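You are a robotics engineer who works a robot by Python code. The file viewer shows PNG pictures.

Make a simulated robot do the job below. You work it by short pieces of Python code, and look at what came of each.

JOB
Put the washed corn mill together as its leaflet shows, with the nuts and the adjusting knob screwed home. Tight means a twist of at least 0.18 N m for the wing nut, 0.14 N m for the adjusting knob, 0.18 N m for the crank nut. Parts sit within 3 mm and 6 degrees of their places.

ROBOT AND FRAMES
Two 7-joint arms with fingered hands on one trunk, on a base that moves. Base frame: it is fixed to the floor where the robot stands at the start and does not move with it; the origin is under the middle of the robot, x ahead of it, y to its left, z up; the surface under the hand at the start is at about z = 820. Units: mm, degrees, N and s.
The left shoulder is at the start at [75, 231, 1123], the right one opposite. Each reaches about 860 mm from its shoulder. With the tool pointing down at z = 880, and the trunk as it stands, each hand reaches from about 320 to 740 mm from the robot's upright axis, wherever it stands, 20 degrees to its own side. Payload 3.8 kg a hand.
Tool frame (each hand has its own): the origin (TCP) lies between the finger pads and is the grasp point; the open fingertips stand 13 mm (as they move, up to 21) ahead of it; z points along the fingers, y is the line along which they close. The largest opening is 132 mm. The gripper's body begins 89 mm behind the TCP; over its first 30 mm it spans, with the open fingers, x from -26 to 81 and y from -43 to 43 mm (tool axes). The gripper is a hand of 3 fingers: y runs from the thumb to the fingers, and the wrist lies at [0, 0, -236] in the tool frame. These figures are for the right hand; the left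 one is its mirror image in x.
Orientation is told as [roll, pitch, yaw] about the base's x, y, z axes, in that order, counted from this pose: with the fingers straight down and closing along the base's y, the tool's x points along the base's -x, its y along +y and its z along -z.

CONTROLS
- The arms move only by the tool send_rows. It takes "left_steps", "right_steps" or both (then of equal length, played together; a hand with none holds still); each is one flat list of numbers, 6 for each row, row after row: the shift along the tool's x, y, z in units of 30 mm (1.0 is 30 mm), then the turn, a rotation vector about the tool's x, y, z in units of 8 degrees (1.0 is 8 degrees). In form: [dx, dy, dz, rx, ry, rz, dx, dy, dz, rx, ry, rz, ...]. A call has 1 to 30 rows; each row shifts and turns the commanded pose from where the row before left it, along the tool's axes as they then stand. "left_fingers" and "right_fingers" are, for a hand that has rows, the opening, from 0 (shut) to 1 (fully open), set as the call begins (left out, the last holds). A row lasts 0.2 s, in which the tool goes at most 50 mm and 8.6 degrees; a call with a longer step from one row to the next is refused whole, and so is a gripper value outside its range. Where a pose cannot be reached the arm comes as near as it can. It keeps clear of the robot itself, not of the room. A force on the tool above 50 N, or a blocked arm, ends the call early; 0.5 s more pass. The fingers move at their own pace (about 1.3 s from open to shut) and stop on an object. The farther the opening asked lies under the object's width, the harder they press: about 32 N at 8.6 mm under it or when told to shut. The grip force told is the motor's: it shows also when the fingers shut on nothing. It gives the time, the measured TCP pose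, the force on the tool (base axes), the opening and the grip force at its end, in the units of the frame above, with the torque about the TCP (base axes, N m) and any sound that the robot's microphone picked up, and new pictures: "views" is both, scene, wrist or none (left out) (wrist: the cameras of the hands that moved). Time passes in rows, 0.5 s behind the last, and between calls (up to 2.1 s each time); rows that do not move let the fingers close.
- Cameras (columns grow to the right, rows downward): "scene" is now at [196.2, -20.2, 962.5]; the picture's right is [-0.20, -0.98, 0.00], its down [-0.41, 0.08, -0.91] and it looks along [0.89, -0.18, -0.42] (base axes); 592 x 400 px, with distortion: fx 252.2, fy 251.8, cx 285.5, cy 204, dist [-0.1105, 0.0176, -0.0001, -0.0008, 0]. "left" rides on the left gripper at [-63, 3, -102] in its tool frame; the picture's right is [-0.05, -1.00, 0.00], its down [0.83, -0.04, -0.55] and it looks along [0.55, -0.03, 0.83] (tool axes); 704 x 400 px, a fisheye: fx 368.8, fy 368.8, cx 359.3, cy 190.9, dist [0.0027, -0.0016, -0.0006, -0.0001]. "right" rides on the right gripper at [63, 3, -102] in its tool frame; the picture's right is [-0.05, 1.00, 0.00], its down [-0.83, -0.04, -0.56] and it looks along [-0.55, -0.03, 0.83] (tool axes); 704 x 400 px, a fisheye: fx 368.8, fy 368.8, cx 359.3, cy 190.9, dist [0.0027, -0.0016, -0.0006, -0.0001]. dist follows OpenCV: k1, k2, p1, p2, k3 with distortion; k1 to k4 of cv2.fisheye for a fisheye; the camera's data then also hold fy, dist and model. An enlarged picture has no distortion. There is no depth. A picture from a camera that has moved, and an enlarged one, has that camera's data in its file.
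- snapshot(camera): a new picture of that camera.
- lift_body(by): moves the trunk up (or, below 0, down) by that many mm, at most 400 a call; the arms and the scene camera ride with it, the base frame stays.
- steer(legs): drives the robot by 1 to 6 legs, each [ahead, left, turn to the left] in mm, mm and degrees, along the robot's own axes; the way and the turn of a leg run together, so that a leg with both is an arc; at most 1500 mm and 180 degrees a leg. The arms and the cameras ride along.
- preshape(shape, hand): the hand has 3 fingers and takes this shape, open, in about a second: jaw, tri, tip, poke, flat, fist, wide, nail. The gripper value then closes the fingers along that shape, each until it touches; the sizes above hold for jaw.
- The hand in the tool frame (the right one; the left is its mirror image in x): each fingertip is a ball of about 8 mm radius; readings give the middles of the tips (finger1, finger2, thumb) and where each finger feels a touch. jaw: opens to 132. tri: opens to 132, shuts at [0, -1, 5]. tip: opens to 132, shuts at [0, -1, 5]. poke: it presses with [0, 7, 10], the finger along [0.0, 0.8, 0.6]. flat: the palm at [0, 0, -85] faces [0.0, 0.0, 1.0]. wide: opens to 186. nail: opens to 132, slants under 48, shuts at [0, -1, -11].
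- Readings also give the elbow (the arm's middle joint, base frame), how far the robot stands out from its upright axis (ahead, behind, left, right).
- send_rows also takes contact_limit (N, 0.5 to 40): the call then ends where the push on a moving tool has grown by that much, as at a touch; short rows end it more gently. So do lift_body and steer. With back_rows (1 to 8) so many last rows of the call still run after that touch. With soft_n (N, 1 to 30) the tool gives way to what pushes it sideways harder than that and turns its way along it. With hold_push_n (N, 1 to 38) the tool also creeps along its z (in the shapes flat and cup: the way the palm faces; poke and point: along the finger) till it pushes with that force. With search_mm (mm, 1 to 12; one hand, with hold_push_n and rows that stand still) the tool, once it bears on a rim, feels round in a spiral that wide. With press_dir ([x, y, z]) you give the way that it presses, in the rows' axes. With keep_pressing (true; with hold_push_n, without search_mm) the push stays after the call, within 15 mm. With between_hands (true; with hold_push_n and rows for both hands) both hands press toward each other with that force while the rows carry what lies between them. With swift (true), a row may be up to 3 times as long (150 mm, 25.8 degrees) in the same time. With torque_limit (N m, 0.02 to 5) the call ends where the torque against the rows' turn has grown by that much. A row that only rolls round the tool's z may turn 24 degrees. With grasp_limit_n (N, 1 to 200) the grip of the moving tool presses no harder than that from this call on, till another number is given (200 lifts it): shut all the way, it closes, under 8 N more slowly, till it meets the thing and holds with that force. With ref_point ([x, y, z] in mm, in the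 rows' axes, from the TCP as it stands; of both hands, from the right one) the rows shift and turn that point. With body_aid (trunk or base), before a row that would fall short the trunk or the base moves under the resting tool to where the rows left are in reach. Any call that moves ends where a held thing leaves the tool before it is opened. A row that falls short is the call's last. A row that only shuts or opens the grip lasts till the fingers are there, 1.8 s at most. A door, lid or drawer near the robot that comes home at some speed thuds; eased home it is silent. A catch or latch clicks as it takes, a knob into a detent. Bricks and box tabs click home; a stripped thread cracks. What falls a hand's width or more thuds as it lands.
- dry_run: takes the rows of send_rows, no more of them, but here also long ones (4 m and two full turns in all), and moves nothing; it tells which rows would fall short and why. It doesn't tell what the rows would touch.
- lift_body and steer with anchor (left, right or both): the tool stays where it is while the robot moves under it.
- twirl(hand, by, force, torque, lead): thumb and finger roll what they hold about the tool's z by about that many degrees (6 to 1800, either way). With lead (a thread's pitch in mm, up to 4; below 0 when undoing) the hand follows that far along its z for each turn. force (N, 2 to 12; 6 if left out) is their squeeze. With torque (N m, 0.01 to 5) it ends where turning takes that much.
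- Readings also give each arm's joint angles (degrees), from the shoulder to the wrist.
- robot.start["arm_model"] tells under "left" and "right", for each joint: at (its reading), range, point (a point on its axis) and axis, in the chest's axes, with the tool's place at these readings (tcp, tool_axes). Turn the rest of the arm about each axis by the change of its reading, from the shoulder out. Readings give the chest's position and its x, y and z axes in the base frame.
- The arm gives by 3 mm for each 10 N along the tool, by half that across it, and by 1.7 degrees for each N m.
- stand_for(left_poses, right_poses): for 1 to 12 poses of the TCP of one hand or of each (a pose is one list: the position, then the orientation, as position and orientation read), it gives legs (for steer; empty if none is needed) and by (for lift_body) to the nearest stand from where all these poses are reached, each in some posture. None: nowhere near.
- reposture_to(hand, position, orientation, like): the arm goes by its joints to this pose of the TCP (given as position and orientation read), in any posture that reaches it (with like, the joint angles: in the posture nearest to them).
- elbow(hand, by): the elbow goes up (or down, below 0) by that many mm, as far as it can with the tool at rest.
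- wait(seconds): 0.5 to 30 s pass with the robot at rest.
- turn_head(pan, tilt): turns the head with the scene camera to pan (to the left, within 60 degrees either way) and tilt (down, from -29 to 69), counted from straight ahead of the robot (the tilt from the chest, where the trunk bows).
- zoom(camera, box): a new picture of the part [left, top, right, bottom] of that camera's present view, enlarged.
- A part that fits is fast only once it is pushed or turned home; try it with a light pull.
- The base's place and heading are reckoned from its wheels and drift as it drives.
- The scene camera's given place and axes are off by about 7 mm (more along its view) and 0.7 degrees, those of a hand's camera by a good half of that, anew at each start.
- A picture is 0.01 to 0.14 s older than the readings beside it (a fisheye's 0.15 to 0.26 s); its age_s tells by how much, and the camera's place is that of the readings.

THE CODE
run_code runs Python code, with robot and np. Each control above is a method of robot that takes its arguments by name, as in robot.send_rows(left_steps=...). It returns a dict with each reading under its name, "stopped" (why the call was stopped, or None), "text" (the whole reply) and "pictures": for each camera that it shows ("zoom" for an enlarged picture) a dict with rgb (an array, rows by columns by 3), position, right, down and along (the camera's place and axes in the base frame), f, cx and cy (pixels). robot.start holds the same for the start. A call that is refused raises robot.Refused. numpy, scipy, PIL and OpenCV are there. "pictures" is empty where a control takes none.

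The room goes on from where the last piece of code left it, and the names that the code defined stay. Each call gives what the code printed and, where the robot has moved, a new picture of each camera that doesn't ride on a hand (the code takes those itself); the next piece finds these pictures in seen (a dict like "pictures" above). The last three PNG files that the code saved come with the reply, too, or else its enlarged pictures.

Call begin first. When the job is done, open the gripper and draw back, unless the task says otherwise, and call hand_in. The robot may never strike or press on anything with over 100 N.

Request:
begin()

```text
The code runs in /workdir/runs/start0.
clock: 0.0
left_position: [418.6, 133.3, 1188.2]
left_orientation: [-0.1, 0.0, -0.1]
left_force: [0.4, -0.7, -0.6]
left_ft_torque: [-0.02, -0.02, -0.01]
left_gripper_width: 132.2
left_grip_force: 0.1
left_shape: jaw
left_fingertips: [[-12.0, 73.2, 5.1], [12.1, 73.9, 4.0], [0.1, -74.8, 4.7]]
left_joint angles: [154.6, 65.3, -88.5, 93.5, -49.3, 105.0, -25.6]
left_elbow: [273.1, 378.7, 1327.6]
right_position: [338.8, -153.7, 987.0]
right_orientation: [0.0, -0.1, 0.1]
right_force: [-0.1, 0.5, 0.1]
right_ft_torque: [0.02, 0.01, 0.01]
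right_gripper_width: 131.8
right_grip_force: 0.0
right_shape: jaw
right_fingertips: [[12.0, 74.3, 5.1], [-12.0, 73.6, 5.2], [0.2, -74.8, 4.5]]
right_joint angles: [98.4, 65.0, -41.3, 134.2, 109.6, -107.7, 4.7]
right_elbow: [336.2, -434.8, 1126.5]
trunk travel left (down, up): [-400.0, 82.0]
robot x, y, heading: [0.2, -1.4, 0.1]
stands out: [506.0, 280.0, 447.0, 508.0]
chest position: [33.4, 0.6, 1101.5]
chest axes: [[0.9148, 0.0, -0.4039], [0.0, 1.0, 0.0], [0.4039, 0.0, 0.9148]]
head pan, tilt: [-11.7, 24.7]
at 0 s; pictures: scene
```

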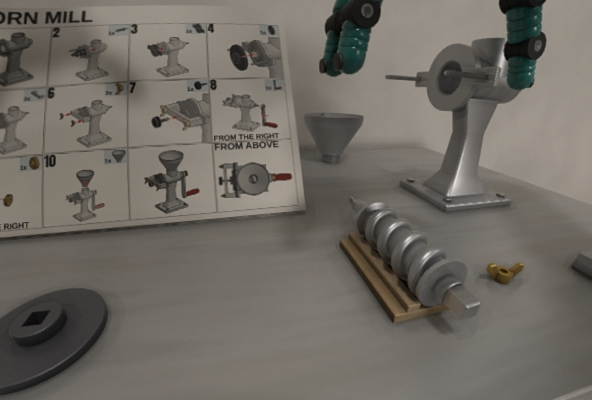

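```python
import numpy as np, cv2, json
from PIL import Image
print(robot.start.keys())
print(robot.start['arm_model'])
def save(p,name):
    Image.fromarray(np.asarray(p['rgb']).astype(np.uint8)).save(name)
r=robot.turn_head(pan=15,tilt=20)
print(r['text'])
p=r['pictures']['scene']; print({k:v for k,v in p.items() if k!='rgb'})
save(p,'a.png')
r=robot.snapshot(camera='left'); save(r['pictures']['left'],'l.png'); print({k:v for k,v in r['pictures']['left'].items() if k!='rgb'})
r=robot.snapshot(camera='right'); save(r['pictures']['right'],'r.png')
```

```text
dict_keys(['stopped', 'text', 'clock', 'left_position', 'left_orientation', 'left_force', 'left_ft_torque', 'left_gripper_width', 'left_grip_force', 'left_shape', 'left_fingertips', 'left_joint angles', 'left_elbow', 'right_position', 'right_orientation', 'right_force', 'right_ft_torque', 'right_gripper_width', 'right_grip_force', 'right_shape', 'right_fingertips', 'right_joint angles', 'right_elbow', 'trunk travel left (down, up)', 'robot x, y, heading', 'stands out', 'chest position', 'chest axes', 'head pan, tilt', 'pictures', 'arm_model'])
{'left': {'at': [154.63, 65.3, -88.46, 93.53, -49.26, 104.97, -25.55], 'range': [[-66.0, 170.0], [-23.0, 147.0], [-147.0, 147.0], [2.0, 144.0], [-164.0, 164.0], [-115.0, 115.0], [-172.0, 172.0]], 'point': [[20.0, 173.9, 0.0], [28.7, 231.4, 37.1], [56.4, 283.0, 114.1], [129.7, 378.4, 307.3], [165.0, 309.6, 370.4], [221.0, 133.4, 452.5], [243.2, 133.3, 402.2]], 'axis': [[0.0, -0.9553, -0.2955], [-0.9035, -0.1266, 0.4094], [-0.2862, -0.5329, -0.7964], [0.9118, 0.1041, -0.3973], [-0.2764, 0.871, -0.4062], [0.8252, 0.4317, 0.3643], [-0.4046, 0.0015, 0.9145]], 'slides': [False, False, False, False, False, False, False], 'tcp': [316.6, 133.0, 236.4], 'tool_axes': [[-0.9145, -0.0005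, -0.4046], [0.0002, 1.0, -0.0016], [0.4046, -0.0015, -0.9145]]}, 'right': {'at': [98.39, 65.04, -41.32, 134.17, 109.6, -107.66, 4.7], 'range': [[-66.0, 170.0], [-23.0, 147.0], [-147.0, 147.0], [2.0, 144.0], [-164.0, 164.0], [-115.0, 115.0], [-172.0, 172.0]], 'point': [[20.0, -173.9, 0.0], [40.2, -236.0, 22.3], [104.4, -301.7, 52.6], [265.3, -435.4, 142.3], [268.7, -345.7, 185.7], [229.4, -153.5, 235.5], [251.6, -153.5, 185.2]], 'axis': [[0.0, -0.9553, 0.2955], [0.1459, -0.2924, -0.9451], [0.6639, -0.6793, 0.3126], [-0.6472, -0.3125, 0.6954], [-0.1939, 0.9496, 0.2463], [0.9117, 0.0817, 0.4027], [0.404, 0.0002, -0.9147]], 'slides': [False, False, False, False, False, False, False], 'tcp': [324.9, -153.5, 19.3], 'tool_axes': [[-0.9147, 0.0001, -0.404], [0.0, 1.0, 0.0002], [0.404, 0.0002, -0.9147]]}}
clock: 1.3
left_position: [418.5, 133.3, 1188.2]
left_orientation: [-0.1, 0.0, -0.1]
left_force: [0.6, 0.7, 0.0]
left_ft_torque: [0.0, -0.01, 0.01]
left_gripper_width: 132.2
left_grip_force: 0.0
left_shape: jaw
left_fingertips: [[-12.0, 73.2, 5.1], [12.1, 73.9, 4.0], [0.1, -74.8, 4.7]]
left_joint angles: [154.6, 65.3, -88.5, 93.5, -49.3, 105.0, -25.6]
left_elbow: [273.1, 378.7, 1327.6]
right_position: [338.8, -153.8, 987.0]
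right_orientation: [0.0, -0.1, 0.1]
right_force: [-0.1, 0.4, 0.5]
right_ft_torque: [0.01, 0.06, 0.02]
right_gripper_width: 131.8
right_grip_force: 0.0
right_shape: jaw
right_fingertips: [[12.0, 74.3, 5.1], [-12.0, 73.6, 5.2], [0.2, -74.8, 4.5]]
right_joint angles: [98.4, 65.0, -41.3, 134.2, 109.6, -107.7, 4.7]
right_elbow: [336.2, -434.8, 1126.5]
trunk travel left (down, up): [-400.0, 82.0]
robot x, y, heading: [0.2, -1.4, 0.1]
stands out: [506.0, 280.0, 447.0, 508.0]
chest position: [33.4, 0.6, 1101.5]
chest axes: [[0.9148, 0.0, -0.4039], [0.0, 1.0, 0.0], [0.4039, 0.0, 0.9148]]
head pan, tilt: [15.1, 20.1]
{'position': array([196. ,  26.3, 970.6]), 'right': array([ 0.2601, -0.9656,  0.    ]), 'down': array([-0.3315, -0.0893, -0.9392]), 'along': array([ 0.9069,  0.2443, -0.3433]), 'f': 252.2, 'cx': 285.5, 'cy': 204.0, 'fy': 251.8, 'dist': array([-1.105e-01,  1.760e-02, -1.000e-04, -8.000e-04,  0.000e+00]), 'model': 'radial', 'age_s': 0.022}
{'position': array([ 482.2,  136.8, 1291.9]), 'right': array([ 0.0513, -0.9987,  0.0017]), 'down': array([-0.8308, -0.0417,  0.5551]), 'along': array([-0.5543, -0.0299, -0.8319]), 'f': 368.8, 'cx': 359.3, 'cy': 190.9, 'fy': 368.8, 'dist': array([ 0.0027, -0.0016, -0.0006, -0.0001]), 'model': 'fisheye', 'age_s': 0.185}
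at 1 s; pictures: scene, a.png, l.png, r.png
```

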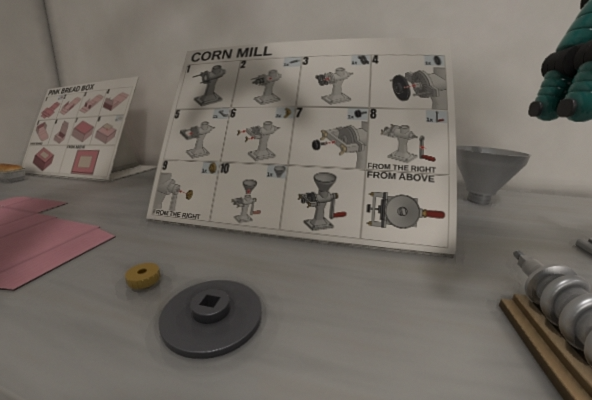

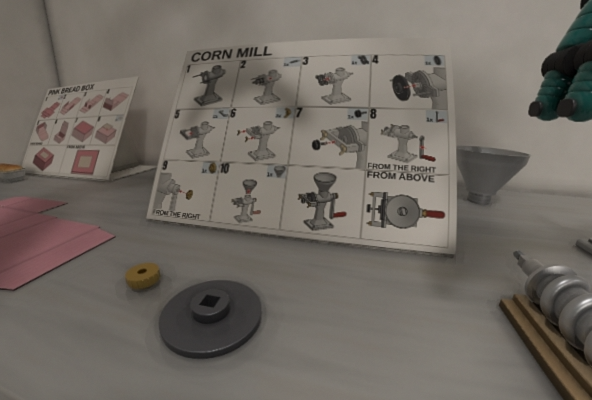

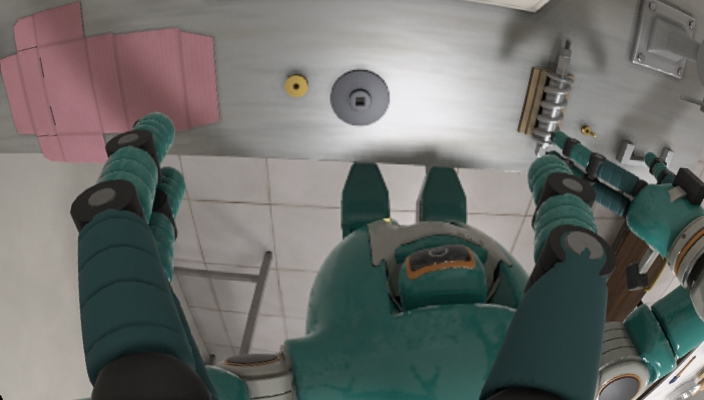

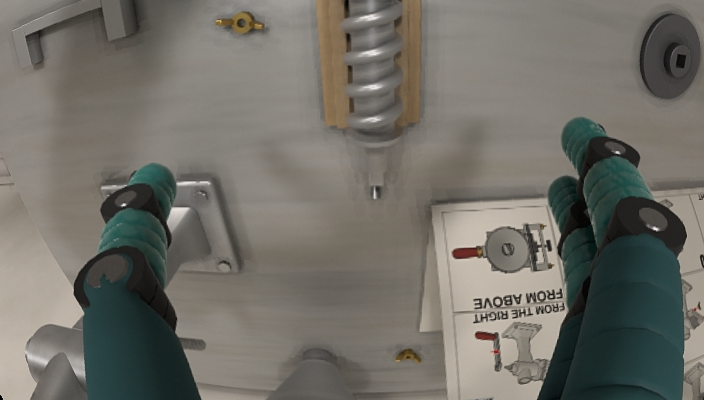

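```python
def zoom(cam,box,name):
    r=robot.zoom(camera=cam,box=box); p=r['pictures']['zoom']; save(p,name); return p
p=zoom('scene',[170,45,320,170],'z1.png'); print(p['rgb'].shape)
p=zoom('scene',[295,45,455,170],'z2.png')
p=zoom('scene',[145,150,300,240],'z3.png')
```

```text
(399, 592, 3)
at 1 s; pictures: z1.png, z2.png, z3.png
```

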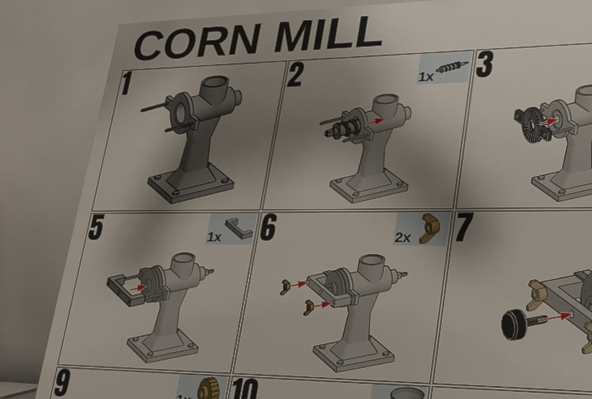

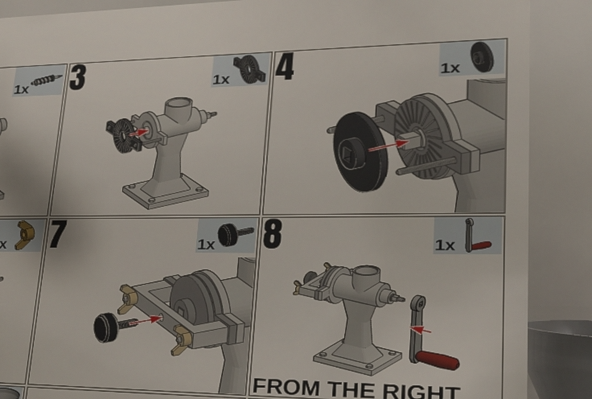

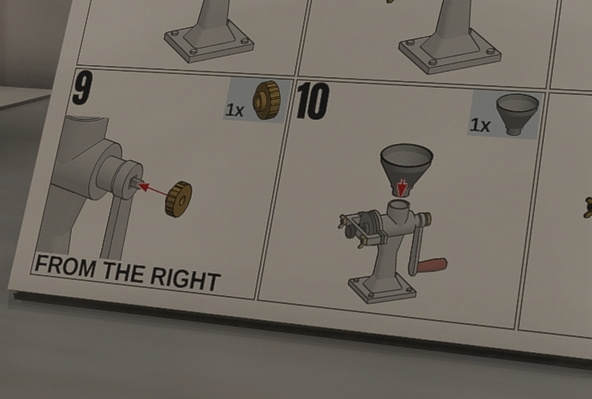

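```python
p=zoom('scene',[280,160,455,250],'z1.png')
p=zoom('scene',[370,52,450,112],'z2.png')
p=zoom('scene',[298,55,378,112],'z3.png')
```

```text
at 1 s; pictures: z1.png, z2.png, z3.png
```

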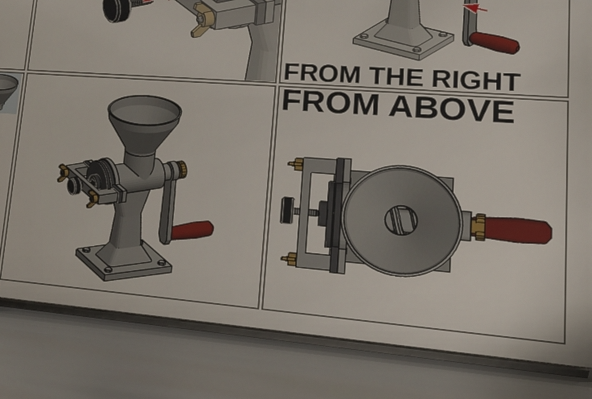

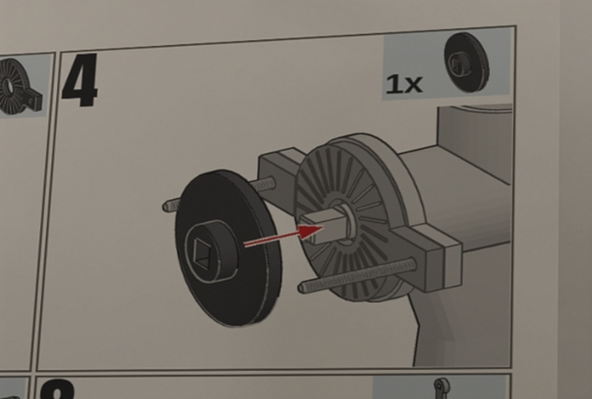

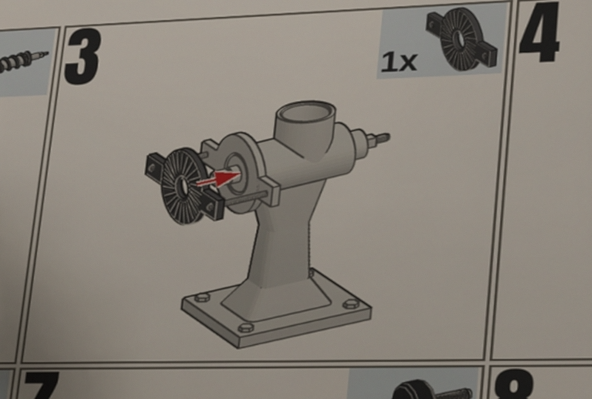

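```python
p=zoom('scene',[235,55,305,110],'z1.png')
p=zoom('scene',[295,105,370,165],'z2.png')
p=zoom('scene',[365,105,450,172],'z3.png')
```

```text
at 1 s; pictures: z1.png, z2.png, z3.png
```

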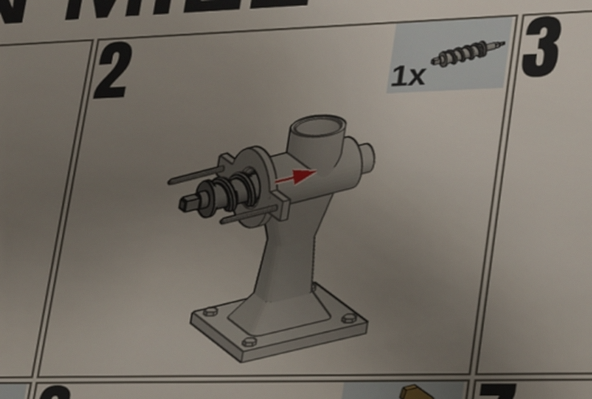

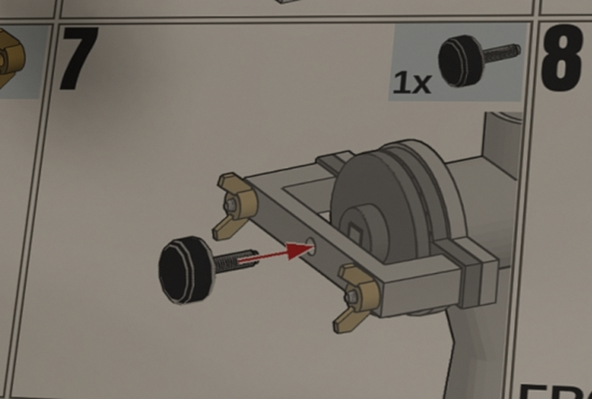

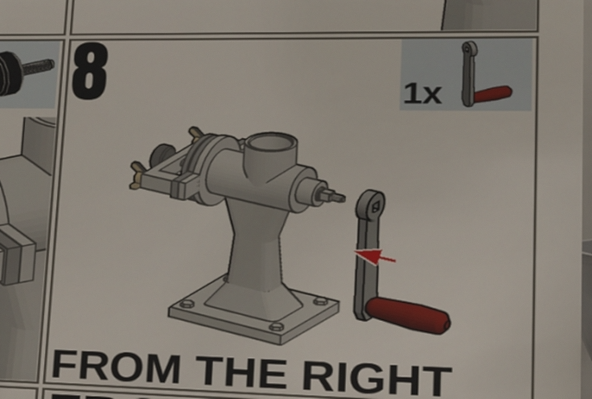

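```python
r=robot.turn_head(pan=-50,tilt=25); P1=r['pictures']['scene']; save(P1,'a.png'); print({k:v for k,v in P1.items() if k!='rgb'})
r=robot.turn_head(pan=-30,tilt=20); P2=r['pictures']['scene']; save(P2,'b.png'); print({k:v for k,v in P2.items() if k!='rgb'})
```

```text
{'position': array([168.1, -71.3, 962.1]), 'right': array([-0.7164, -0.6977,  0.    ]), 'down': array([-0.2941,  0.302 , -0.9068]), 'along': array([ 0.6327, -0.6496, -0.4216]), 'f': 252.2, 'cx': 285.5, 'cy': 204.0, 'fy': 251.8, 'dist': array([-1.105e-01,  1.760e-02, -1.000e-04, -8.000e-04,  0.000e+00]), 'model': 'radial', 'age_s': 0.039}
{'position': array([186. , -50.3, 970.9]), 'right': array([-0.4993, -0.8665,  0.    ]), 'down': array([-0.295 ,  0.17  , -0.9402]), 'along': array([ 0.8147, -0.4694, -0.3405]), 'f': 252.2, 'cx': 285.5, 'cy': 204.0, 'fy': 251.8, 'dist': array([-1.105e-01,  1.760e-02, -1.000e-04, -8.000e-04,  0.000e+00]), 'model': 'radial', 'age_s': 0.023}
at 4 s; pictures: scene, a.png, b.png
```

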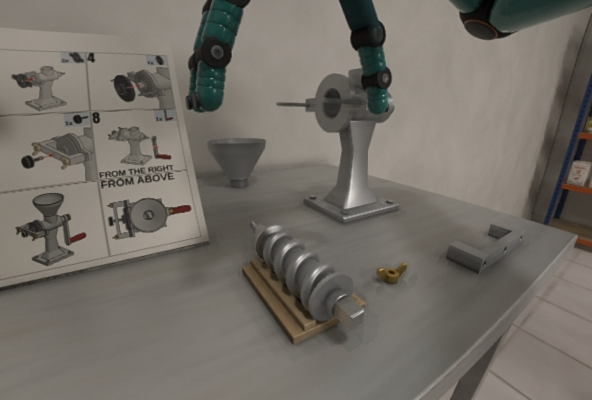

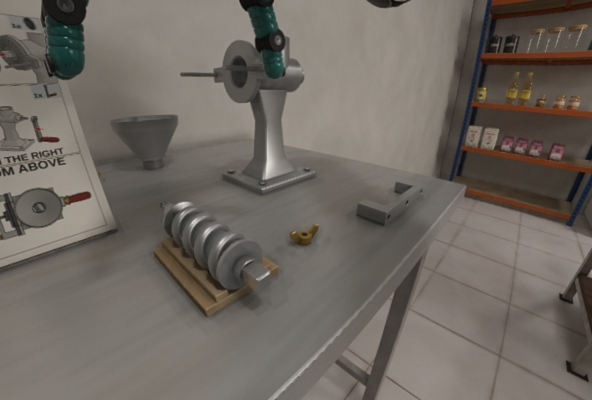

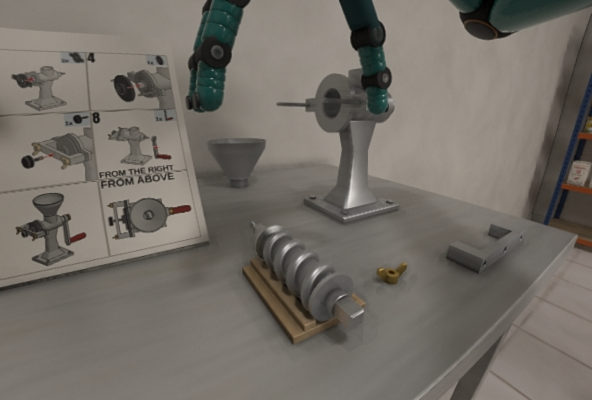

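```python
from scipy.spatial.transform import Rotation as Rot
R0=np.diag([-1.,1,-1])
def Rof(o): return Rot.from_euler('xyz',o,degrees=True).as_matrix()@R0
def Oof(R): return Rot.from_matrix(R@R0.T).as_euler('xyz',degrees=True)
def Rax(ax,deg):
    ax=np.array(ax,float); return Rot.from_rotvec(ax/np.linalg.norm(ax)*np.radians(deg)).as_matrix()
def unit(v): v=np.array(v,float); return v/np.linalg.norm(v)
def Rzy(z,y):
    z=unit(z); y=np.array(y,float); y=unit(y-z*(y@z)); return np.column_stack([np.cross(y,z),y,z])
S={'r':r}
def upd(r):
    if 'left_position' in r: S['r']=r
    return r
def pose(h):
    r=S['r']; return np.array(r[h+'_position'],float),Rof(r[h+'_orientation'])
def mkrows(p0,Ra,p1,Rb,step=30,rot=6,n=None):
    p0=np.array(p0,float);p1=np.array(p1,float)
    rv=Rot.from_matrix(Ra.T@Rb).as_rotvec()
    if n is None: n=int(max(1,np.ceil(np.linalg.norm(p1-p0)/step),np.ceil(np.degrees(np.linalg.norm(rv))/rot)))
    rows=[];R=Ra.copy()
    for i in range(n):
        d=R.T@((p1-p0)/n)
        rows.append(list(d/30)+list(np.degrees(rv/n)/8))
        R=R@Rot.from_rotvec(rv/n).as_matrix()
    return rows
def flat(rows): return [float(x) for r_ in rows for x in r_]
def st(h,r=None):
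    r=r or S['r']
    print(h,'p',r[h+'_position'],'o',r[h+'_orientation'],'F',r[h+'_force'],'T',r[h+'_ft_torque'],'w',r[h+'_gripper_width'],'g',r[h+'_grip_force'],'| stop:',r.get('stopped'))
def extra(r):
    for l in r['text'].split('\n'):
        k=l.split(':')[0]
        if not any(k==x for x in KNOWN): print('   >>',l)
KNOWN=[a+'_'+b for a in('left','right') for b in ['position','orientation','force','ft_torque','gripper_width','grip_force','shape','fingertips','joint angles','elbow']]+['clock','trunk travel left (down, up)','robot x, y, heading','stands out','chest position','chest axes','head pan, tilt']
def send(h,rows,fingers=None,quiet=False,**kw):
    r=None
    for i in range(0,len(rows),30):
        a={h+'_steps':flat(rows[i:i+30])}
        if fingers is not None: a[h+'_fingers']=float(fingers)
        r=upd(robot.send_rows(**a,**kw))
        if not quiet: extra(r)
        if r['stopped']: break
    if not quiet: st(h,r)
    return r
def goto(h,p=None,R=None,step=30,rot=6,fingers=None,**kw):
    p0,Ra=pose(h)
    if p is None:p=p0
    if R is None:R=Ra
    return send(h,mkrows(p0,Ra,p,R,step,rot),fingers=fingers,**kw)
def dry(h,pts):
    p0,Ra=pose(h); rows=[]
    for p,R in pts:
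        rows+=mkrows(p0,Ra,p,R,60,15); p0,Ra=np.array(p,float),R
    r=robot.dry_run(**{h+'_steps':flat(rows)}); print(r['text']); return r
PIC={}
def snap(cam,name):
    r=robot.snapshot(camera=cam); p=r['pictures'][cam]; PIC[name]=p; save(p,name+'.png'); return p
def zoom(cam,box,name):
    r=robot.zoom(camera=cam,box=[float(b) for b in box]); p=r['pictures']['zoom']; PIC[name]=p; save(p,name+'.png'); return p
def ray(p,u,v):
    K=np.array([[p['f'],0,p['cx']],[0,p.get('fy',p['f']),p['cy']],[0,0,1.]])
    pt=np.array([[[u,v]]],float)
    if p.get('model')=='fisheye':
        x=(u-p['cx'])/p['f'];y=(v-p['cy'])/K[1,1]; td=np.hypot(x,y); k=p['dist']; t=td
        for _ in range(10): t=td/(1+k[0]*t**2+k[1]*t**4+k[2]*t**6+k[3]*t**8)
        d=np.array([x/td*np.sin(t),y/td*np.sin(t),np.cos(t)]) if td>1e-9 else np.array([0,0,1.])
    elif p.get('model')=='radial':
        q=cv2.undistortPointsIter(pt,K,np.array(p['dist'],float),None,None,(cv2.TERM_CRITERIA_COUNT|cv2.TERM_CRITERIA_EPS,50,1e-9))[0,0]; d=np.array([q[0],q[1],1])
    else: d=np.array([(u-p['cx'])/p['f'],(v-p['cy'])/K[1,1],1])
    return np.array(p['position'],float),unit(d[0]*np.array(p['right'])+d[1]*np.array(p['down'])+d[2]*np.array(p['along']))
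def proj(p,X):
    X=np.atleast_2d(np.array(X,float))-np.array(p['position'])
    c=X@np.column_stack([p['right'],p['down'],p['along']]); fy=p.get('fy',p['f'])
    if p.get('model')=='fisheye':
        rr=np.hypot(c[:,0],c[:,1]); t=np.arctan2(rr,c[:,2]); k=p['dist']; td=t*(1+k[0]*t**2+k[1]*t**4+k[2]*t**6+k[3]*t**8)
        x=c[:,0]/np.maximum(rr,1e-9)*td;y=c[:,1]/np.maximum(rr,1e-9)*td
    else:
        x=c[:,0]/c[:,2];y=c[:,1]/c[:,2]
        if p.get('model')=='radial':
            k1,k2,p1,p2,k3=p['dist']; r2=x*x+y*y; s=1+k1*r2+k2*r2*r2+k3*r2**3
            x,y=x*s+2*p1*x*y+p2*(r2+2*x*x),y*s+p1*(r2+2*y*y)+2*p2*x*y
    return np.column_stack([x*p['f']+p['cx'],y*fy+p['cy']])
def onz(p,u,v,z=820):
    o,d=ray(p,u,v); return o+d*(z-o[2])/d[2]
def tri(obs):
    A=np.zeros((3,3));b=np.zeros(3);L=[]
    for p,u,v in obs:
        o,d=ray(p,u,v);M=np.eye(3)-np.outer(d,d);A+=M;b+=M@o;L.append((o,M))
    X=np.linalg.solve(A,b); return X,[round(float(np.linalg.norm(M@(X-o))),2) for o,M in L]
np.set_printoptions(precision=2,suppress=True)
print({k:v for k,v in p.items() if k!='rgb'})
goto('left',[430,100,1230],Rof([0,-45,0]))
snap('left','l1')
```

```text
{'position': array([196. ,  26.3, 970.6]), 'right': array([ 0.26, -0.97,  0.  ]), 'down': array([-0.33, -0.09, -0.94]), 'along': array([ 0.91,  0.24, -0.34]), 'f': 1364.8, 'cx': -399.4, 'cy': 574.9, 'age_s': 0.022}
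   >> left joints allow a turn about the tool's z of: [170.0, -170.0]
left p [430.5, 97.7, 1231.3] o [-0.1, -45.2, 0.3] F [-0.1, 0.1, -0.2] T [0.01, 0.03, 0.01] w 132.2 g 0.0 | stop: None
at 6 s; pictures: scene, l1.png
```

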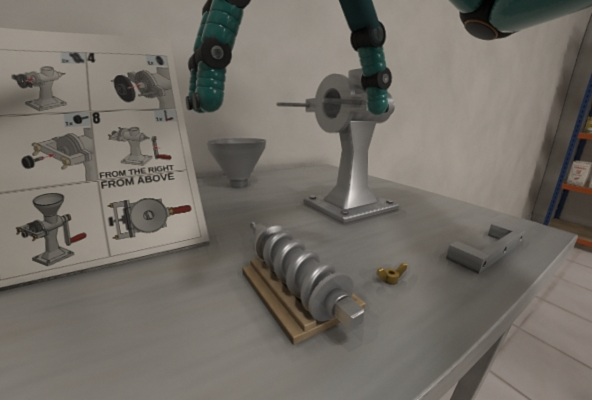

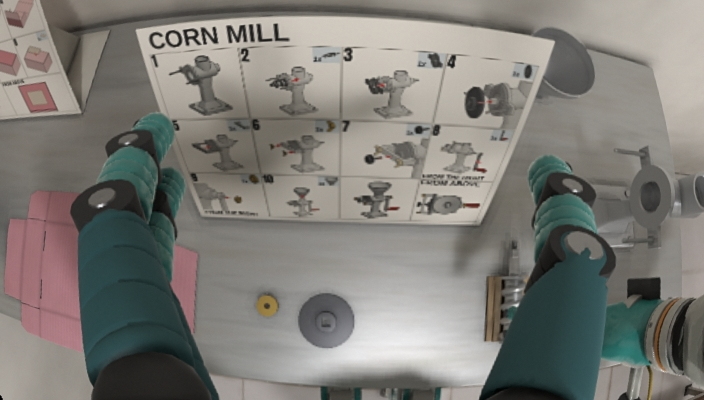

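```python
L1=PIC['l1']; Sc=robot.start['pictures']['scene']
print('leaf bottom',onz(L1,202,220),onz(L1,478,224))
print('disc',onz(L1,326,320,826),'nut',onz(L1,266,305,830))
print('leaf top right',tri([(L1,553,42),(Sc,279,8)]))
print('hopper',tri([(L1,562,62),(P2,237,142)]), onz(P2,239,185), onz(P1,152,166))
print('wing',onz(P2,391,277,825),onz(P1,304,238,825))
print('mill base', onz(P2,343,222),onz(P2,399,208),onz(P2,304,205))
print('bore', tri([(P2,333,101),(P1,239,69),(Sc,449,78)]))
print('bridge',onz(P2,479,273),onz(P2,523,242),onz(P2,447,258))
print('table corner',onz(P2,577,235),onz(L1,651,66))
Rr=snap('right','r1')
print('wing2',onz(Rr,408,356,825),'wing1',onz(Rr,241,22,825))
```

```text
leaf bottom [454.69 320.26 820.  ] [467.8  -95.92 820.  ]
disc [322.59 124.87 826.  ] nut [338.7  210.31 830.  ]
leaf top right (array([ 618.37,  -96.55, 1078.27]), [2.09, 2.09])
hopper (array([ 715.07, -230.33,  911.64]), [4.67, 4.67]) [ 706.88 -230.69  820.  ] [ 711.2  -231.09  820.  ]
wing [ 305.99 -236.33  825.  ] [ 304.14 -237.53  825.  ]
mill base [ 436.96 -292.86  820.  ] [ 431.85 -417.61  820.  ] [ 526.55 -283.65  820.  ]
bore (array([ 524.71, -333.37,  991.35]), [1.55, 2.35, 3.29])
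bridge [ 261.92 -327.83  820.  ] [ 258.36 -459.36  820.  ] [ 297.83 -327.62  820.  ]
table corner [ 216.   -563.55  820.  ] [ 831.55 -568.37  820.  ]
wing2 [ 726.38 -106.82  825.  ] wing1 [ 302.89 -235.77  825.  ]
at 6 s; pictures: r1.png
```

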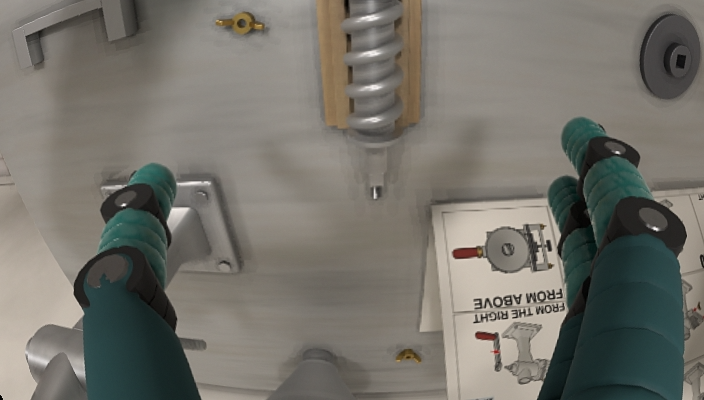

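```python
dry('left',[([700,100,1210],Rof([0,-35,0]))])
```

```text
every row is in reach
left fingertips at the last pose, as now bent (base frame): [[712.0, 175.0, 1212.0], [693.0, 175.0, 1198.0], [702.0, 26.0, 1206.0]]
at 6 s; pictures: scene
```

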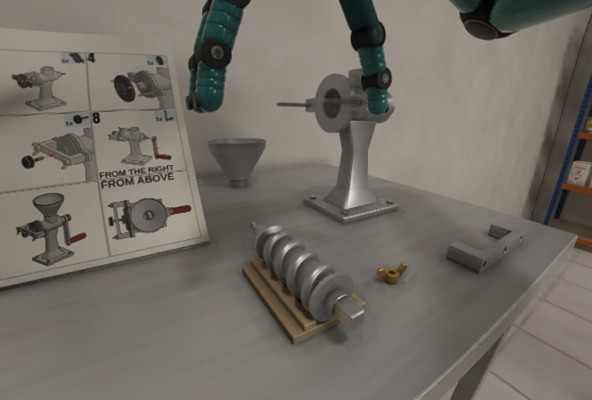

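```python
goto('left',[700,100,1210],Rof([0,-35,0]))
snap('left','l2'); print(S['r']['left_elbow'],S['r']['chest position'])
```

```text
>> left joints allow a turn about the tool's z of: [120.0, -220.0]
left p [699.2, 101.3, 1209.5] o [0.0, -34.7, 0.2] F [0.2, 0.3, 0.4] T [-0.04, 0.01, -0.01] w 132.2 g 0.1 | stop: None
[352.2, 278.1, 1282.0] [33.7, -0.0, 1101.3]
at 9 s; pictures: scene, l2.png
```

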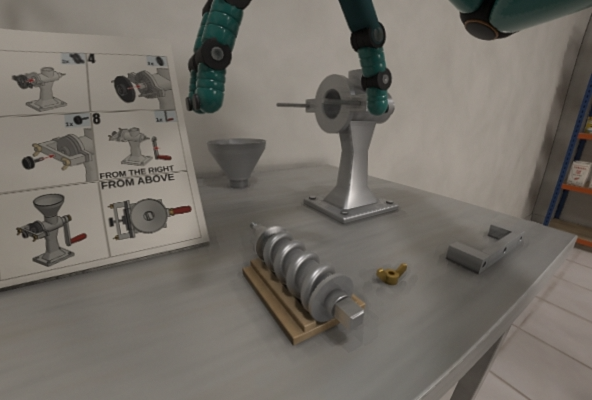

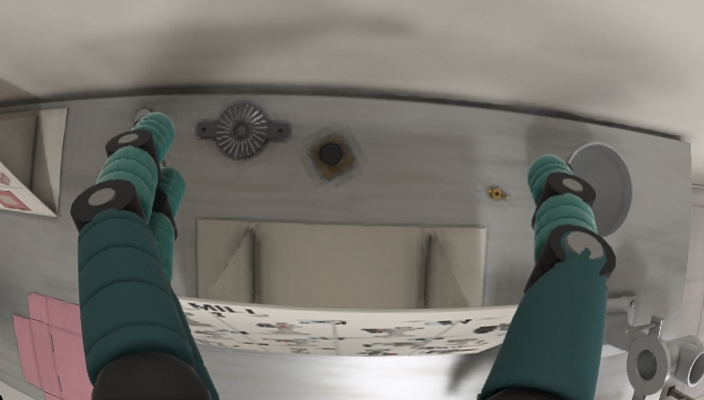

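```python
L2=PIC['l2']
zoom('left',[180,80,380,200],'z1')
print('burr',onz(L2,243,131,826),'knob',onz(L2,330,153,860),'wing',onz(L2,497,193,825),'edge',onz(L2,300,93),onz(L2,600,125),onz(L2,690,143))
print('stand',onz(L2,197,219),onz(L2,487,228))
goto('left',[700,330,1210],Rof([0,-35,0]))
snap('left','l3')
zoom('left',[200,70,480,230],'z2')
```

```text
burr [780.03 259.42 826.  ] knob [748.9  131.75 860.  ] wing [ 708.94 -108.57  825.  ] edge [838.66 181.83 820.  ] [ 832.13 -308.49  820.  ] [ 830.29 -573.22  820.  ]
stand [651.29 325.49 820.  ] [657.49 -97.23 820.  ]
   >> left joints allow a turn about the tool's z of: [100.0, -240.0]
left p [699.3, 329.9, 1208.8] o [-0.1, -35.0, 0.0] F [-0.1, 0.2, -0.6] T [0.01, 0.01, 0.02] w 132.2 g 0.0 | stop: None
at 11 s; pictures: scene, z1.png, l3.png, z2.png
```

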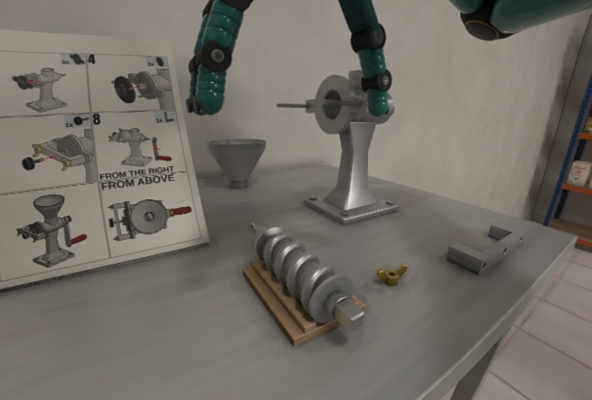

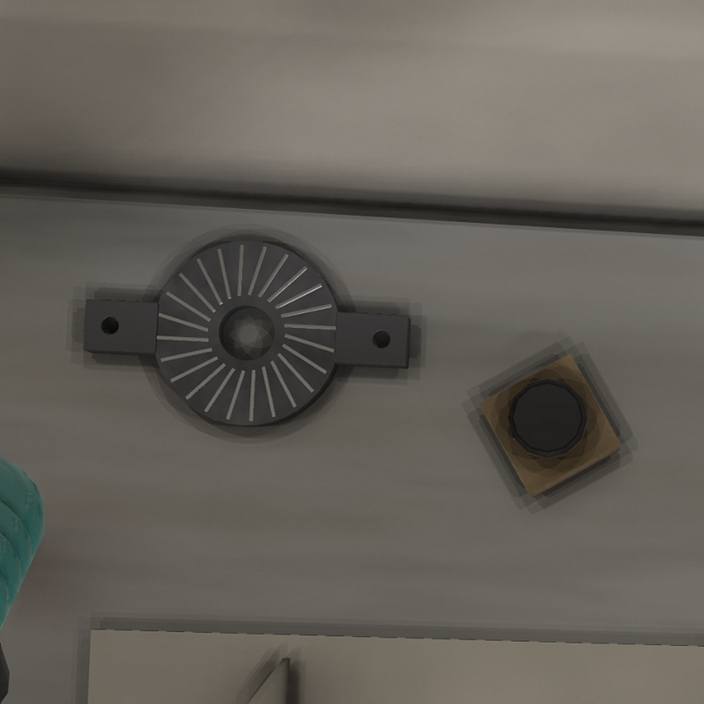

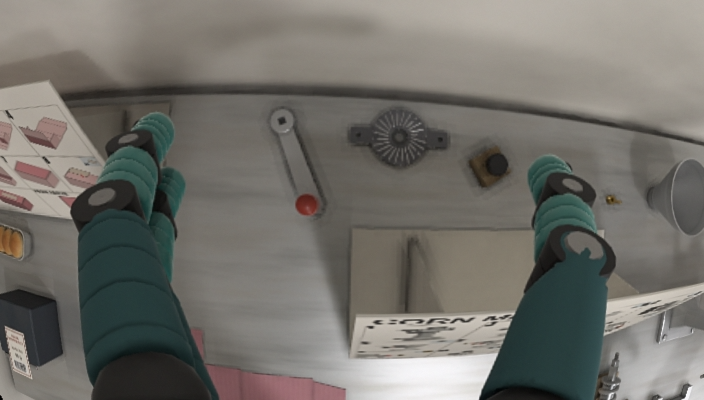

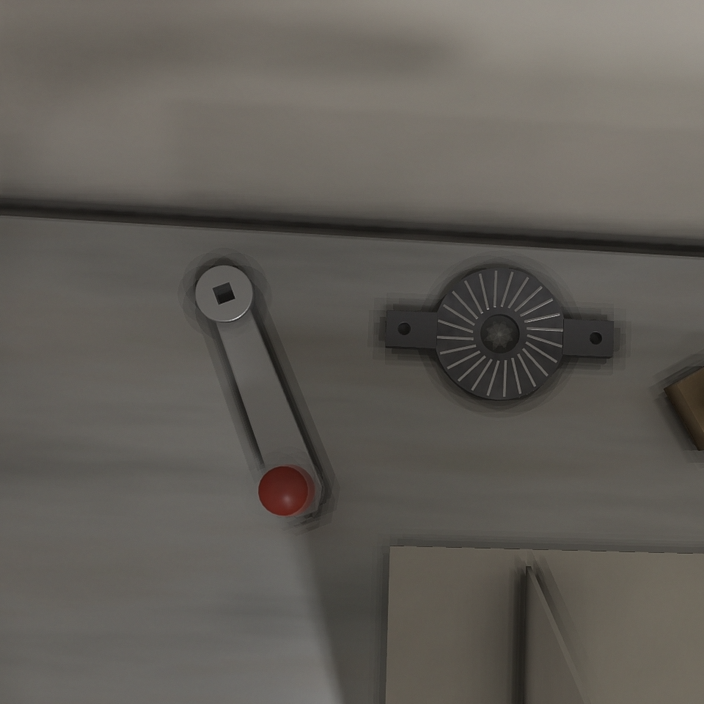

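```python
L3=PIC['l3']
print('crank hub',onz(L3,282,121,832),'handle',onz(L3,306,204,920),'burr',onz(L3,400,137,828))
print('knob',tri([(L2,330,153),(L3,497,164)]))
print('burr',tri([(L2,243,131),(L3,400,137)]))
print('leaf top left',tri([(L1,136,28),(L3,355,316)]))
CAMP={'left':np.array([-63,3,-102.]),'right':np.array([63,3,-102.])}
CAMR={}
for h,n in (('left','l3'),('right','r1')):
    p_=snap(h,'tmp'); P,R=pose(h)
    CAMR[h]=R.T@np.column_stack([p_['right'],p_['down'],p_['along']]); CAMP[h]=R.T@(p_['position']-P)
    print(h,CAMP[h],CAMR[h])
def campose(h,c,look,down):
    z=unit(np.array(look,float)-np.array(c,float)); y=np.array(down,float); y=unit(y-z*(y@z)); Rc=np.column_stack([np.cross(y,z),y,z])
    R=Rc@CAMR[h].T; U,_,V=np.linalg.svd(R); R=U@V
    return np.array(c,float)-R@CAMP[h],R
goto('left',[430,330,1230],Rof([0,-35,0]))
P,R=campose('left',[330,520,1050],[250,0,900],[0,0,-1]); print(P,Oof(R))
dry('left',[(P,R)])
```

```text
crank hub [797.72 429.55 832.  ] handle [686.42 380.07 920.  ] burr [782.55 265.19 828.  ]
knob (array([749.55, 132.02, 855.26]), [0.09, 0.09])
burr (array([783.61, 263.27, 813.71]), [1.43, 1.43])
leaf top left (array([ 612.92,  324.55, 1079.39]), [1.25, 1.25])
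left [ -65.23    3.52 -102.05] [[-0.05  0.83  0.55]
 [-1.   -0.04 -0.03]
 [-0.   -0.56  0.83]]
right [  61.52    3.71 -101.41] [[-0.05 -0.83 -0.55]
 [ 1.   -0.05 -0.03]
 [-0.   -0.55  0.83]]
   >> left joints allow a turn about the tool's z of: [120.0, -210.0]
left p [431.2, 331.8, 1230.1] o [0.0, -35.3, 0.0] F [0.4, -0.6, 0.0] T [0.0, 0.03, 0.01] w 132.2 g 0.1 | stop: None
[ 312.03  404.24 1019.05] [170.99 -71.95  90.74]
left hand would fall short: row 7, 8 (row 7: joint 1, 2, 3, 7 at its end (1 is at the shoulder); short by 9.0 mm and 4.0 degrees; another posture of the arm reaches the last pose; with body_aid the robot looks for a place from which the rows are in reach)
left fingertips at the last pose, as now bent (base frame): [[385.0, 393.0, 1036.0], [385.0, 386.0, 1014.0], [238.0, 411.0, 1018.0]]
at 13 s; pictures: scene, tmp.png
```

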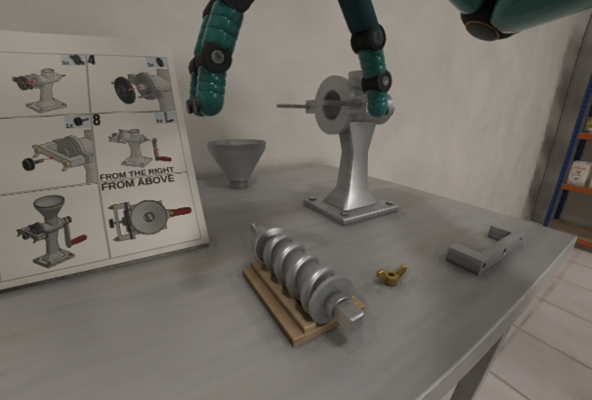

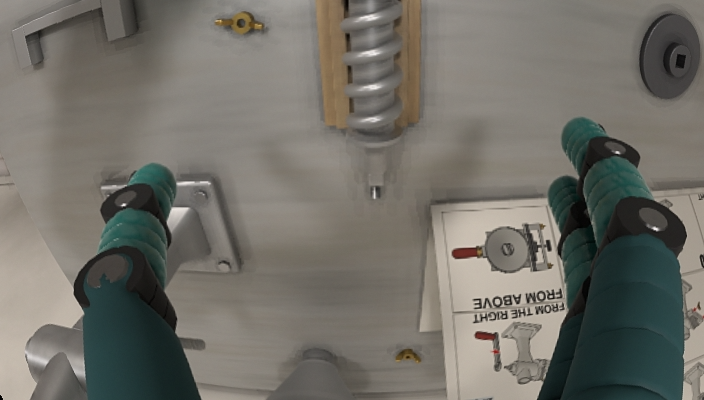

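```python
from scipy.optimize import least_squares
AM=robot.start['arm_model']
def chest(r=None):
    r=r or S['r']; return np.array(r['chest position'],float),np.array(r['chest axes'],float).T
def rodr(a,t):
    K=np.array([[0,-a[2],a[1]],[a[2],0,-a[0]],[-a[1],a[0],0]]); return np.eye(3)+np.sin(t)*K+(1-np.cos(t))*K@K
for h in AM:
    AM[h]['P']=np.array(AM[h]['point']);AM[h]['A']=np.array([unit(a) for a in AM[h]['axis']])
def fk(h,q,ch=None,full=False):
    m=AM[h]; cp,cR=ch or chest(); R=cR.copy(); t=cp.copy(); pts=[];axs=[]
    for i in range(7):
        pts.append(R@m['P'][i]+t); axs.append(R@m['A'][i])
        Ri=rodr(m['A'][i],np.radians(q[i]-m['at'][i])); t=t+R@(m['P'][i]-Ri@m['P'][i]); R=R@Ri
    p=R@np.array(m['tcp'])+t; Rt=R@np.array(m['tool_axes']).T
    return (p,Rt,np.array(pts),np.array(axs)) if full else (p,Rt)
for h in('left','right'):
    p_,R_,pts,_=fk(h,S['r'][h+'_joint angles'],full=True); print(h,p_,Oof(R_),pose(h)[0],S['r'][h+'_orientation']); print(pts, S['r'][h+'_elbow'],S['r'][h+'_joint angles'])
def ik(h,p,R,q0,ch=None,elb=None,margin=3,we=0.05):
    rg=np.array(AM[h]['range']); lo=rg[:,0]+margin; hi=rg[:,1]-margin; q0=np.clip(q0,lo+1e-3,hi-1e-3); q=q0.copy()
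    for it in range(80):
        a,b,pts,axs=fk(h,q,ch,True)
        e=np.r_[p-a,200*Rot.from_matrix(R@b.T).as_rotvec()]
        J=np.array([np.r_[np.cross(axs[i],a-pts[i]),200*axs[i]] for i in range(7)]).T
        if np.linalg.norm(e)<0.05: break
        act=np.ones(7,bool)
        for _ in range(3):
            Ja=J*act; dq=np.degrees(Ja.T@np.linalg.solve(Ja@Ja.T+100*np.eye(6),e))
            bad=((q<=lo+1e-6)&(dq<0))|((q>=hi-1e-6)&(dq>0))
            if not bad.any(): break
            act&=~bad
        s=max(1,np.abs(dq).max()/15); q=np.clip(q+dq/s,lo,hi)
    return q,np.linalg.norm(e)
def iks(h,p,R,ch=None,n=40,seed=0):
    rg=np.array(AM[h]['range']); rs=np.random.RandomState(seed); out=[]
    for i in range(n):
        q,e=ik(h,np.array(p,float),R,rs.uniform(rg[:,0],rg[:,1]),ch)
        if e<1: out.append(q)
    return out
for h in('left','right'):
    p_=snap(h,'tmp'); P,R=pose(h); print(h,R.T@(p_['position']-P), Rot.from_matrix(CAMR[h].T@R.T@np.column_stack([p_['right'],p_['down'],p_['along']])).as_rotvec(degrees=True))
```

```text
left [ 431.17  331.62 1230.94] [ -0.02 -35.22   0.06] [ 431.2  331.8 1230.1] [0.0, -35.3, 0.0]
[[  50.73  173.7  1095.61]
 [  75.79  231.77 1123.15]
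 [  93.44  322.17 1152.74]
 [ 151.52  522.5  1243.82]
 [ 205.49  475.49 1313.38]
 [ 294.88  331.62 1424.  ]
 [ 326.55  331.6  1379.05]] [152.8, 525.4, 1243.5] [144.0, 102.8, -67.1, 114.6, -75.4, 101.1, -43.5]
right [ 338.04 -153.56  987.82] [0.04 0.03 0.  ] [ 338.7 -153.8  987. ] [0.0, -0.1, 0.1]
[[  50.73 -174.1  1095.61]
 [  78.12 -236.25 1107.81]
 [ 148.99 -302.07 1109.39]
 [ 332.3  -436.02 1125.75]
 [ 353.32 -346.17 1163.53]
 [ 338.15 -153.67 1224.19]
 [ 338.11 -153.64 1169.2 ]] [333.4, -436.0, 1125.6] [97.9, 65.0, -41.6, 134.2, 109.2, -107.4, 4.5]
left [ -64.8     4.1  -102.25] [-0.09 -0.04 -0.05]
right [  61.62    3.71 -101.51] [0. 0. 0.]
at 13 s; pictures: tmp.png
```

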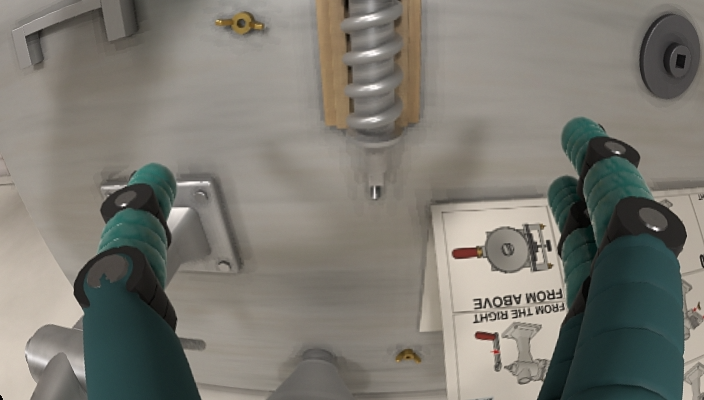

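```python
CAL={'left':[],'right':[],'scene':[]}
def calshot(h,name=None):
    p_=robot.snapshot(camera=h)['pictures'][h]; p_['tcp']=pose(h) if h!='scene' else None; CAL[h].append(p_)
    if name: PIC[name]=p_; save(p_,name+'.png')
    return p_
seq=[([380,250,1130],Rof([0,-60,-30])),([390,130,1100],Rof([0,-65,0])),([390,130,1120],Rof([0,-65,0])@Rax([0,0,1],45)),([390,130,1120],Rof([0,-65,0])@Rax([0,0,1],-45)),([420,130,1200],Rof([0,-60,0]))]
dry('left',seq)
```

```text
left hand would fall short: row 3, 4, 5, 6, 7, 8, 9, 10, 11, 12, 13, 14, 15, 16, 17, 18, 19, 20 (row 3: joint 4 at its end (1 is at the shoulder); short by 32.0 mm and 8.0 degrees; another posture of the arm reaches the last pose; with body_aid the robot looks for a place from which the rows are in reach)
left fingertips at the last pose, as now bent (base frame): [[431.0, 203.0, 1208.0], [419.0, 204.0, 1187.0], [423.0, 54.0, 1198.0]]
at 13 s; pictures: scene
```

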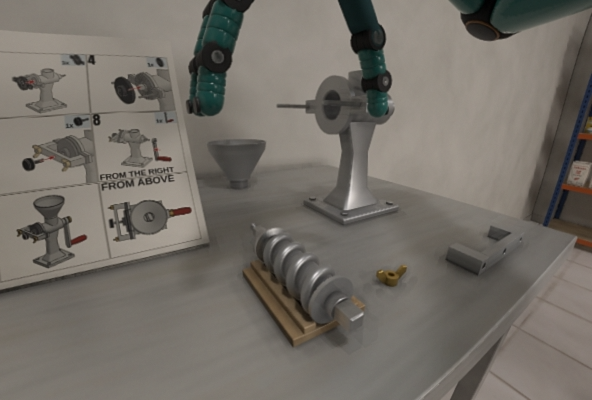

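```python
seq=[([450,260,1150],Rof([0,-40,-30])),([440,120,1080],Rof([0,-35,0])),([450,110,1120],Rof([0,-45,0])@Rax([0,0,1],45)),([450,110,1120],Rof([0,-45,0])@Rax([0,0,1],-45)),([470,60,1180],Rof([0,-55,10]))]
r=dry('left',seq)
if 'every row' in r['text']:
    calshot('left')
    for i,(P,R) in enumerate(seq):
        goto('left',P,R); calshot('left','c%d'%i)
```

```text
every row is in reach
left fingertips at the last pose, as now bent (base frame): [[468.0, 134.0, 1187.0], [454.0, 132.0, 1167.0], [486.0, -14.0, 1177.0]]
   >> left joints allow a turn about the tool's z of: [100.0, -240.0]
left p [450.2, 259.2, 1149.3] o [0.2, -39.9, -30.5] F [0.2, 0.2, -0.2] T [-0.03, 0.04, 0.01] w 132.2 g 0.1 | stop: None
   >> left joints allow a turn about the tool's z of: [170.0, -160.0]
left p [440.2, 121.4, 1081.7] o [-0.3, -34.8, 0.2] F [-0.3, 0.1, -0.6] T [-0.02, -0.01, -0.03] w 132.2 g 0.0 | stop: None
   >> left joints allow a turn about the tool's z of: [130.0, -210.0]
left p [450.8, 107.2, 1120.4] o [35.9, -29.9, -55.0] F [0.5, -0.3, 0.3] T [0.0, 0.01, 0.0] w 132.2 g 0.0 | stop: None
   >> left joints allow a turn about the tool's z of: [220.0, -120.0]
left p [450.4, 111.1, 1117.9] o [-35.0, -29.3, 54.9] F [0.1, -0.1, 0.5] T [-0.01, 0.0, -0.01] w 132.2 g 0.1 | stop: None
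   >> left joints allow a turn about the tool's z of: [190.0, -150.0]
left p [468.8, 60.8, 1180.5] o [0.6, -55.4, 9.2] F [0.3, 0.7, -0.4] T [0.0, -0.03, -0.01] w 132.2 g 0.1 | stop: None
at 24 s; pictures: scene, c2.png, c3.png, c4.png
```

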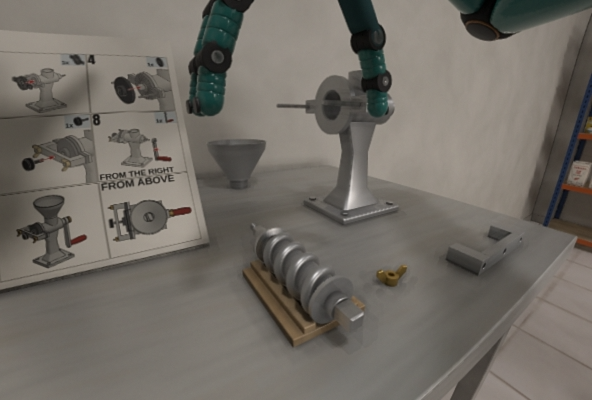

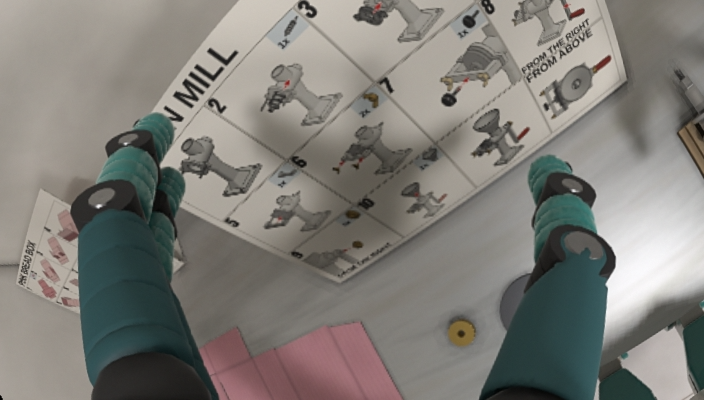

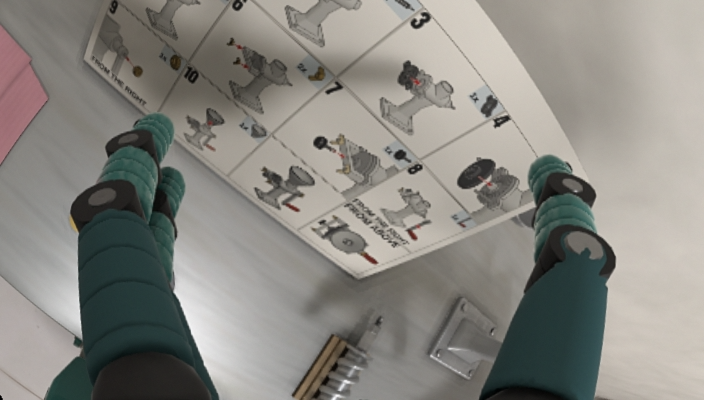

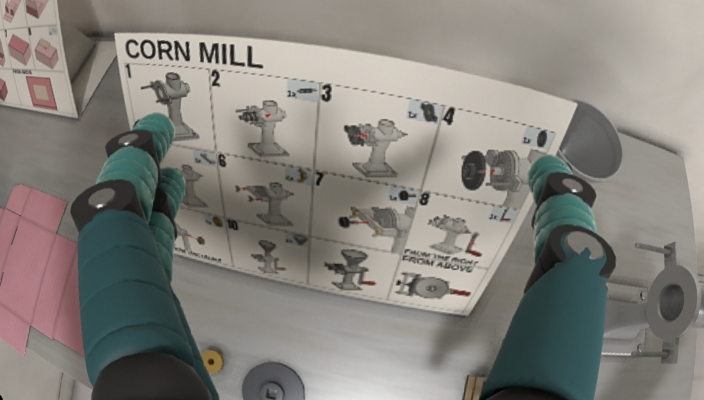

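```python
goto('left',[440,380,1200],Rof([0,-20,0]))
seq=[([370,-120,1100],Rof([0,0,0])),([400,-20,1080],Rof([0,-10,20])),([400,40,1050],Rof([0,0,0])),([420,0,1100],Rof([0,0,55])),([420,60,1100],Rof([0,0,-35])),([450,-20,1150],Rof([0,10,10]))]
r=dry('right',seq)
if 'every row' in r['text']:
    calshot('right')
    for i,(P,R) in enumerate(seq):
        goto('right',P,R); calshot('right','d%d'%i)
```

```text
>> left joints allow a turn about the tool's z of: [110.0, -220.0]
left p [439.3, 380.2, 1197.8] o [-0.2, -19.9, 0.1] F [0.4, 0.0, 0.8] T [0.01, -0.01, 0.03] w 132.2 g 0.0 | stop: None
every row is in reach
right fingertips at the last pose, as now bent (base frame): [[425.0, 50.0, 1147.0], [449.0, 55.0, 1143.0], [463.0, -94.0, 1146.0]]
   >> right joints allow a turn about the tool's z of: [190.0, -170.0]
right p [370.1, -119.8, 1100.4] o [0.0, 0.0, 0.1] F [-0.1, -0.5, 0.2] T [0.0, -0.03, 0.03] w 131.8 g 0.1 | stop: None
   >> right joints allow a turn about the tool's z of: [200.0, -160.0]
right p [400.7, -20.2, 1080.1] o [-0.2, -10.0, 19.8] F [0.5, 0.2, -0.1] T [0.01, 0.01, -0.01] w 131.8 g 0.0 | stop: None
   >> right joints allow a turn about the tool's z of: [200.0, -170.0]
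right p [400.8, 40.9, 1048.7] o [-0.2, 0.1, -0.2] F [0.3, -0.2, 1.1] T [0.0, 0.01, 0.0] w 131.8 g 0.0 | stop: None
   >> right joints allow a turn about the tool's z of: [250.0, -110.0]
right p [421.1, -1.2, 1100.6] o [0.4, -0.2, 55.4] F [-0.4, 0.1, -0.2] T [-0.01, -0.04, -0.01] w 131.8 g 0.0 | stop: None
   >> right joints allow a turn about the tool's z of: [160.0, -200.0]
right p [419.7, 60.2, 1099.5] o [-0.1, 0.0, -35.0] F [-0.7, 1.0, -0.5] T [0.0, 0.0, -0.02] w 131.8 g 0.1 | stop: None
   >> right joints allow a turn about the tool's z of: [220.0, -140.0]
right p [448.0, -22.2, 1150.6] o [0.0, 9.9, 10.1] F [1.0, 0.3, 0.4] T [0.01, 0.03, -0.02] w 131.8 g 0.2 | stop: None
at 39 s; pictures: scene, d3.png, d4.png, d5.png
```

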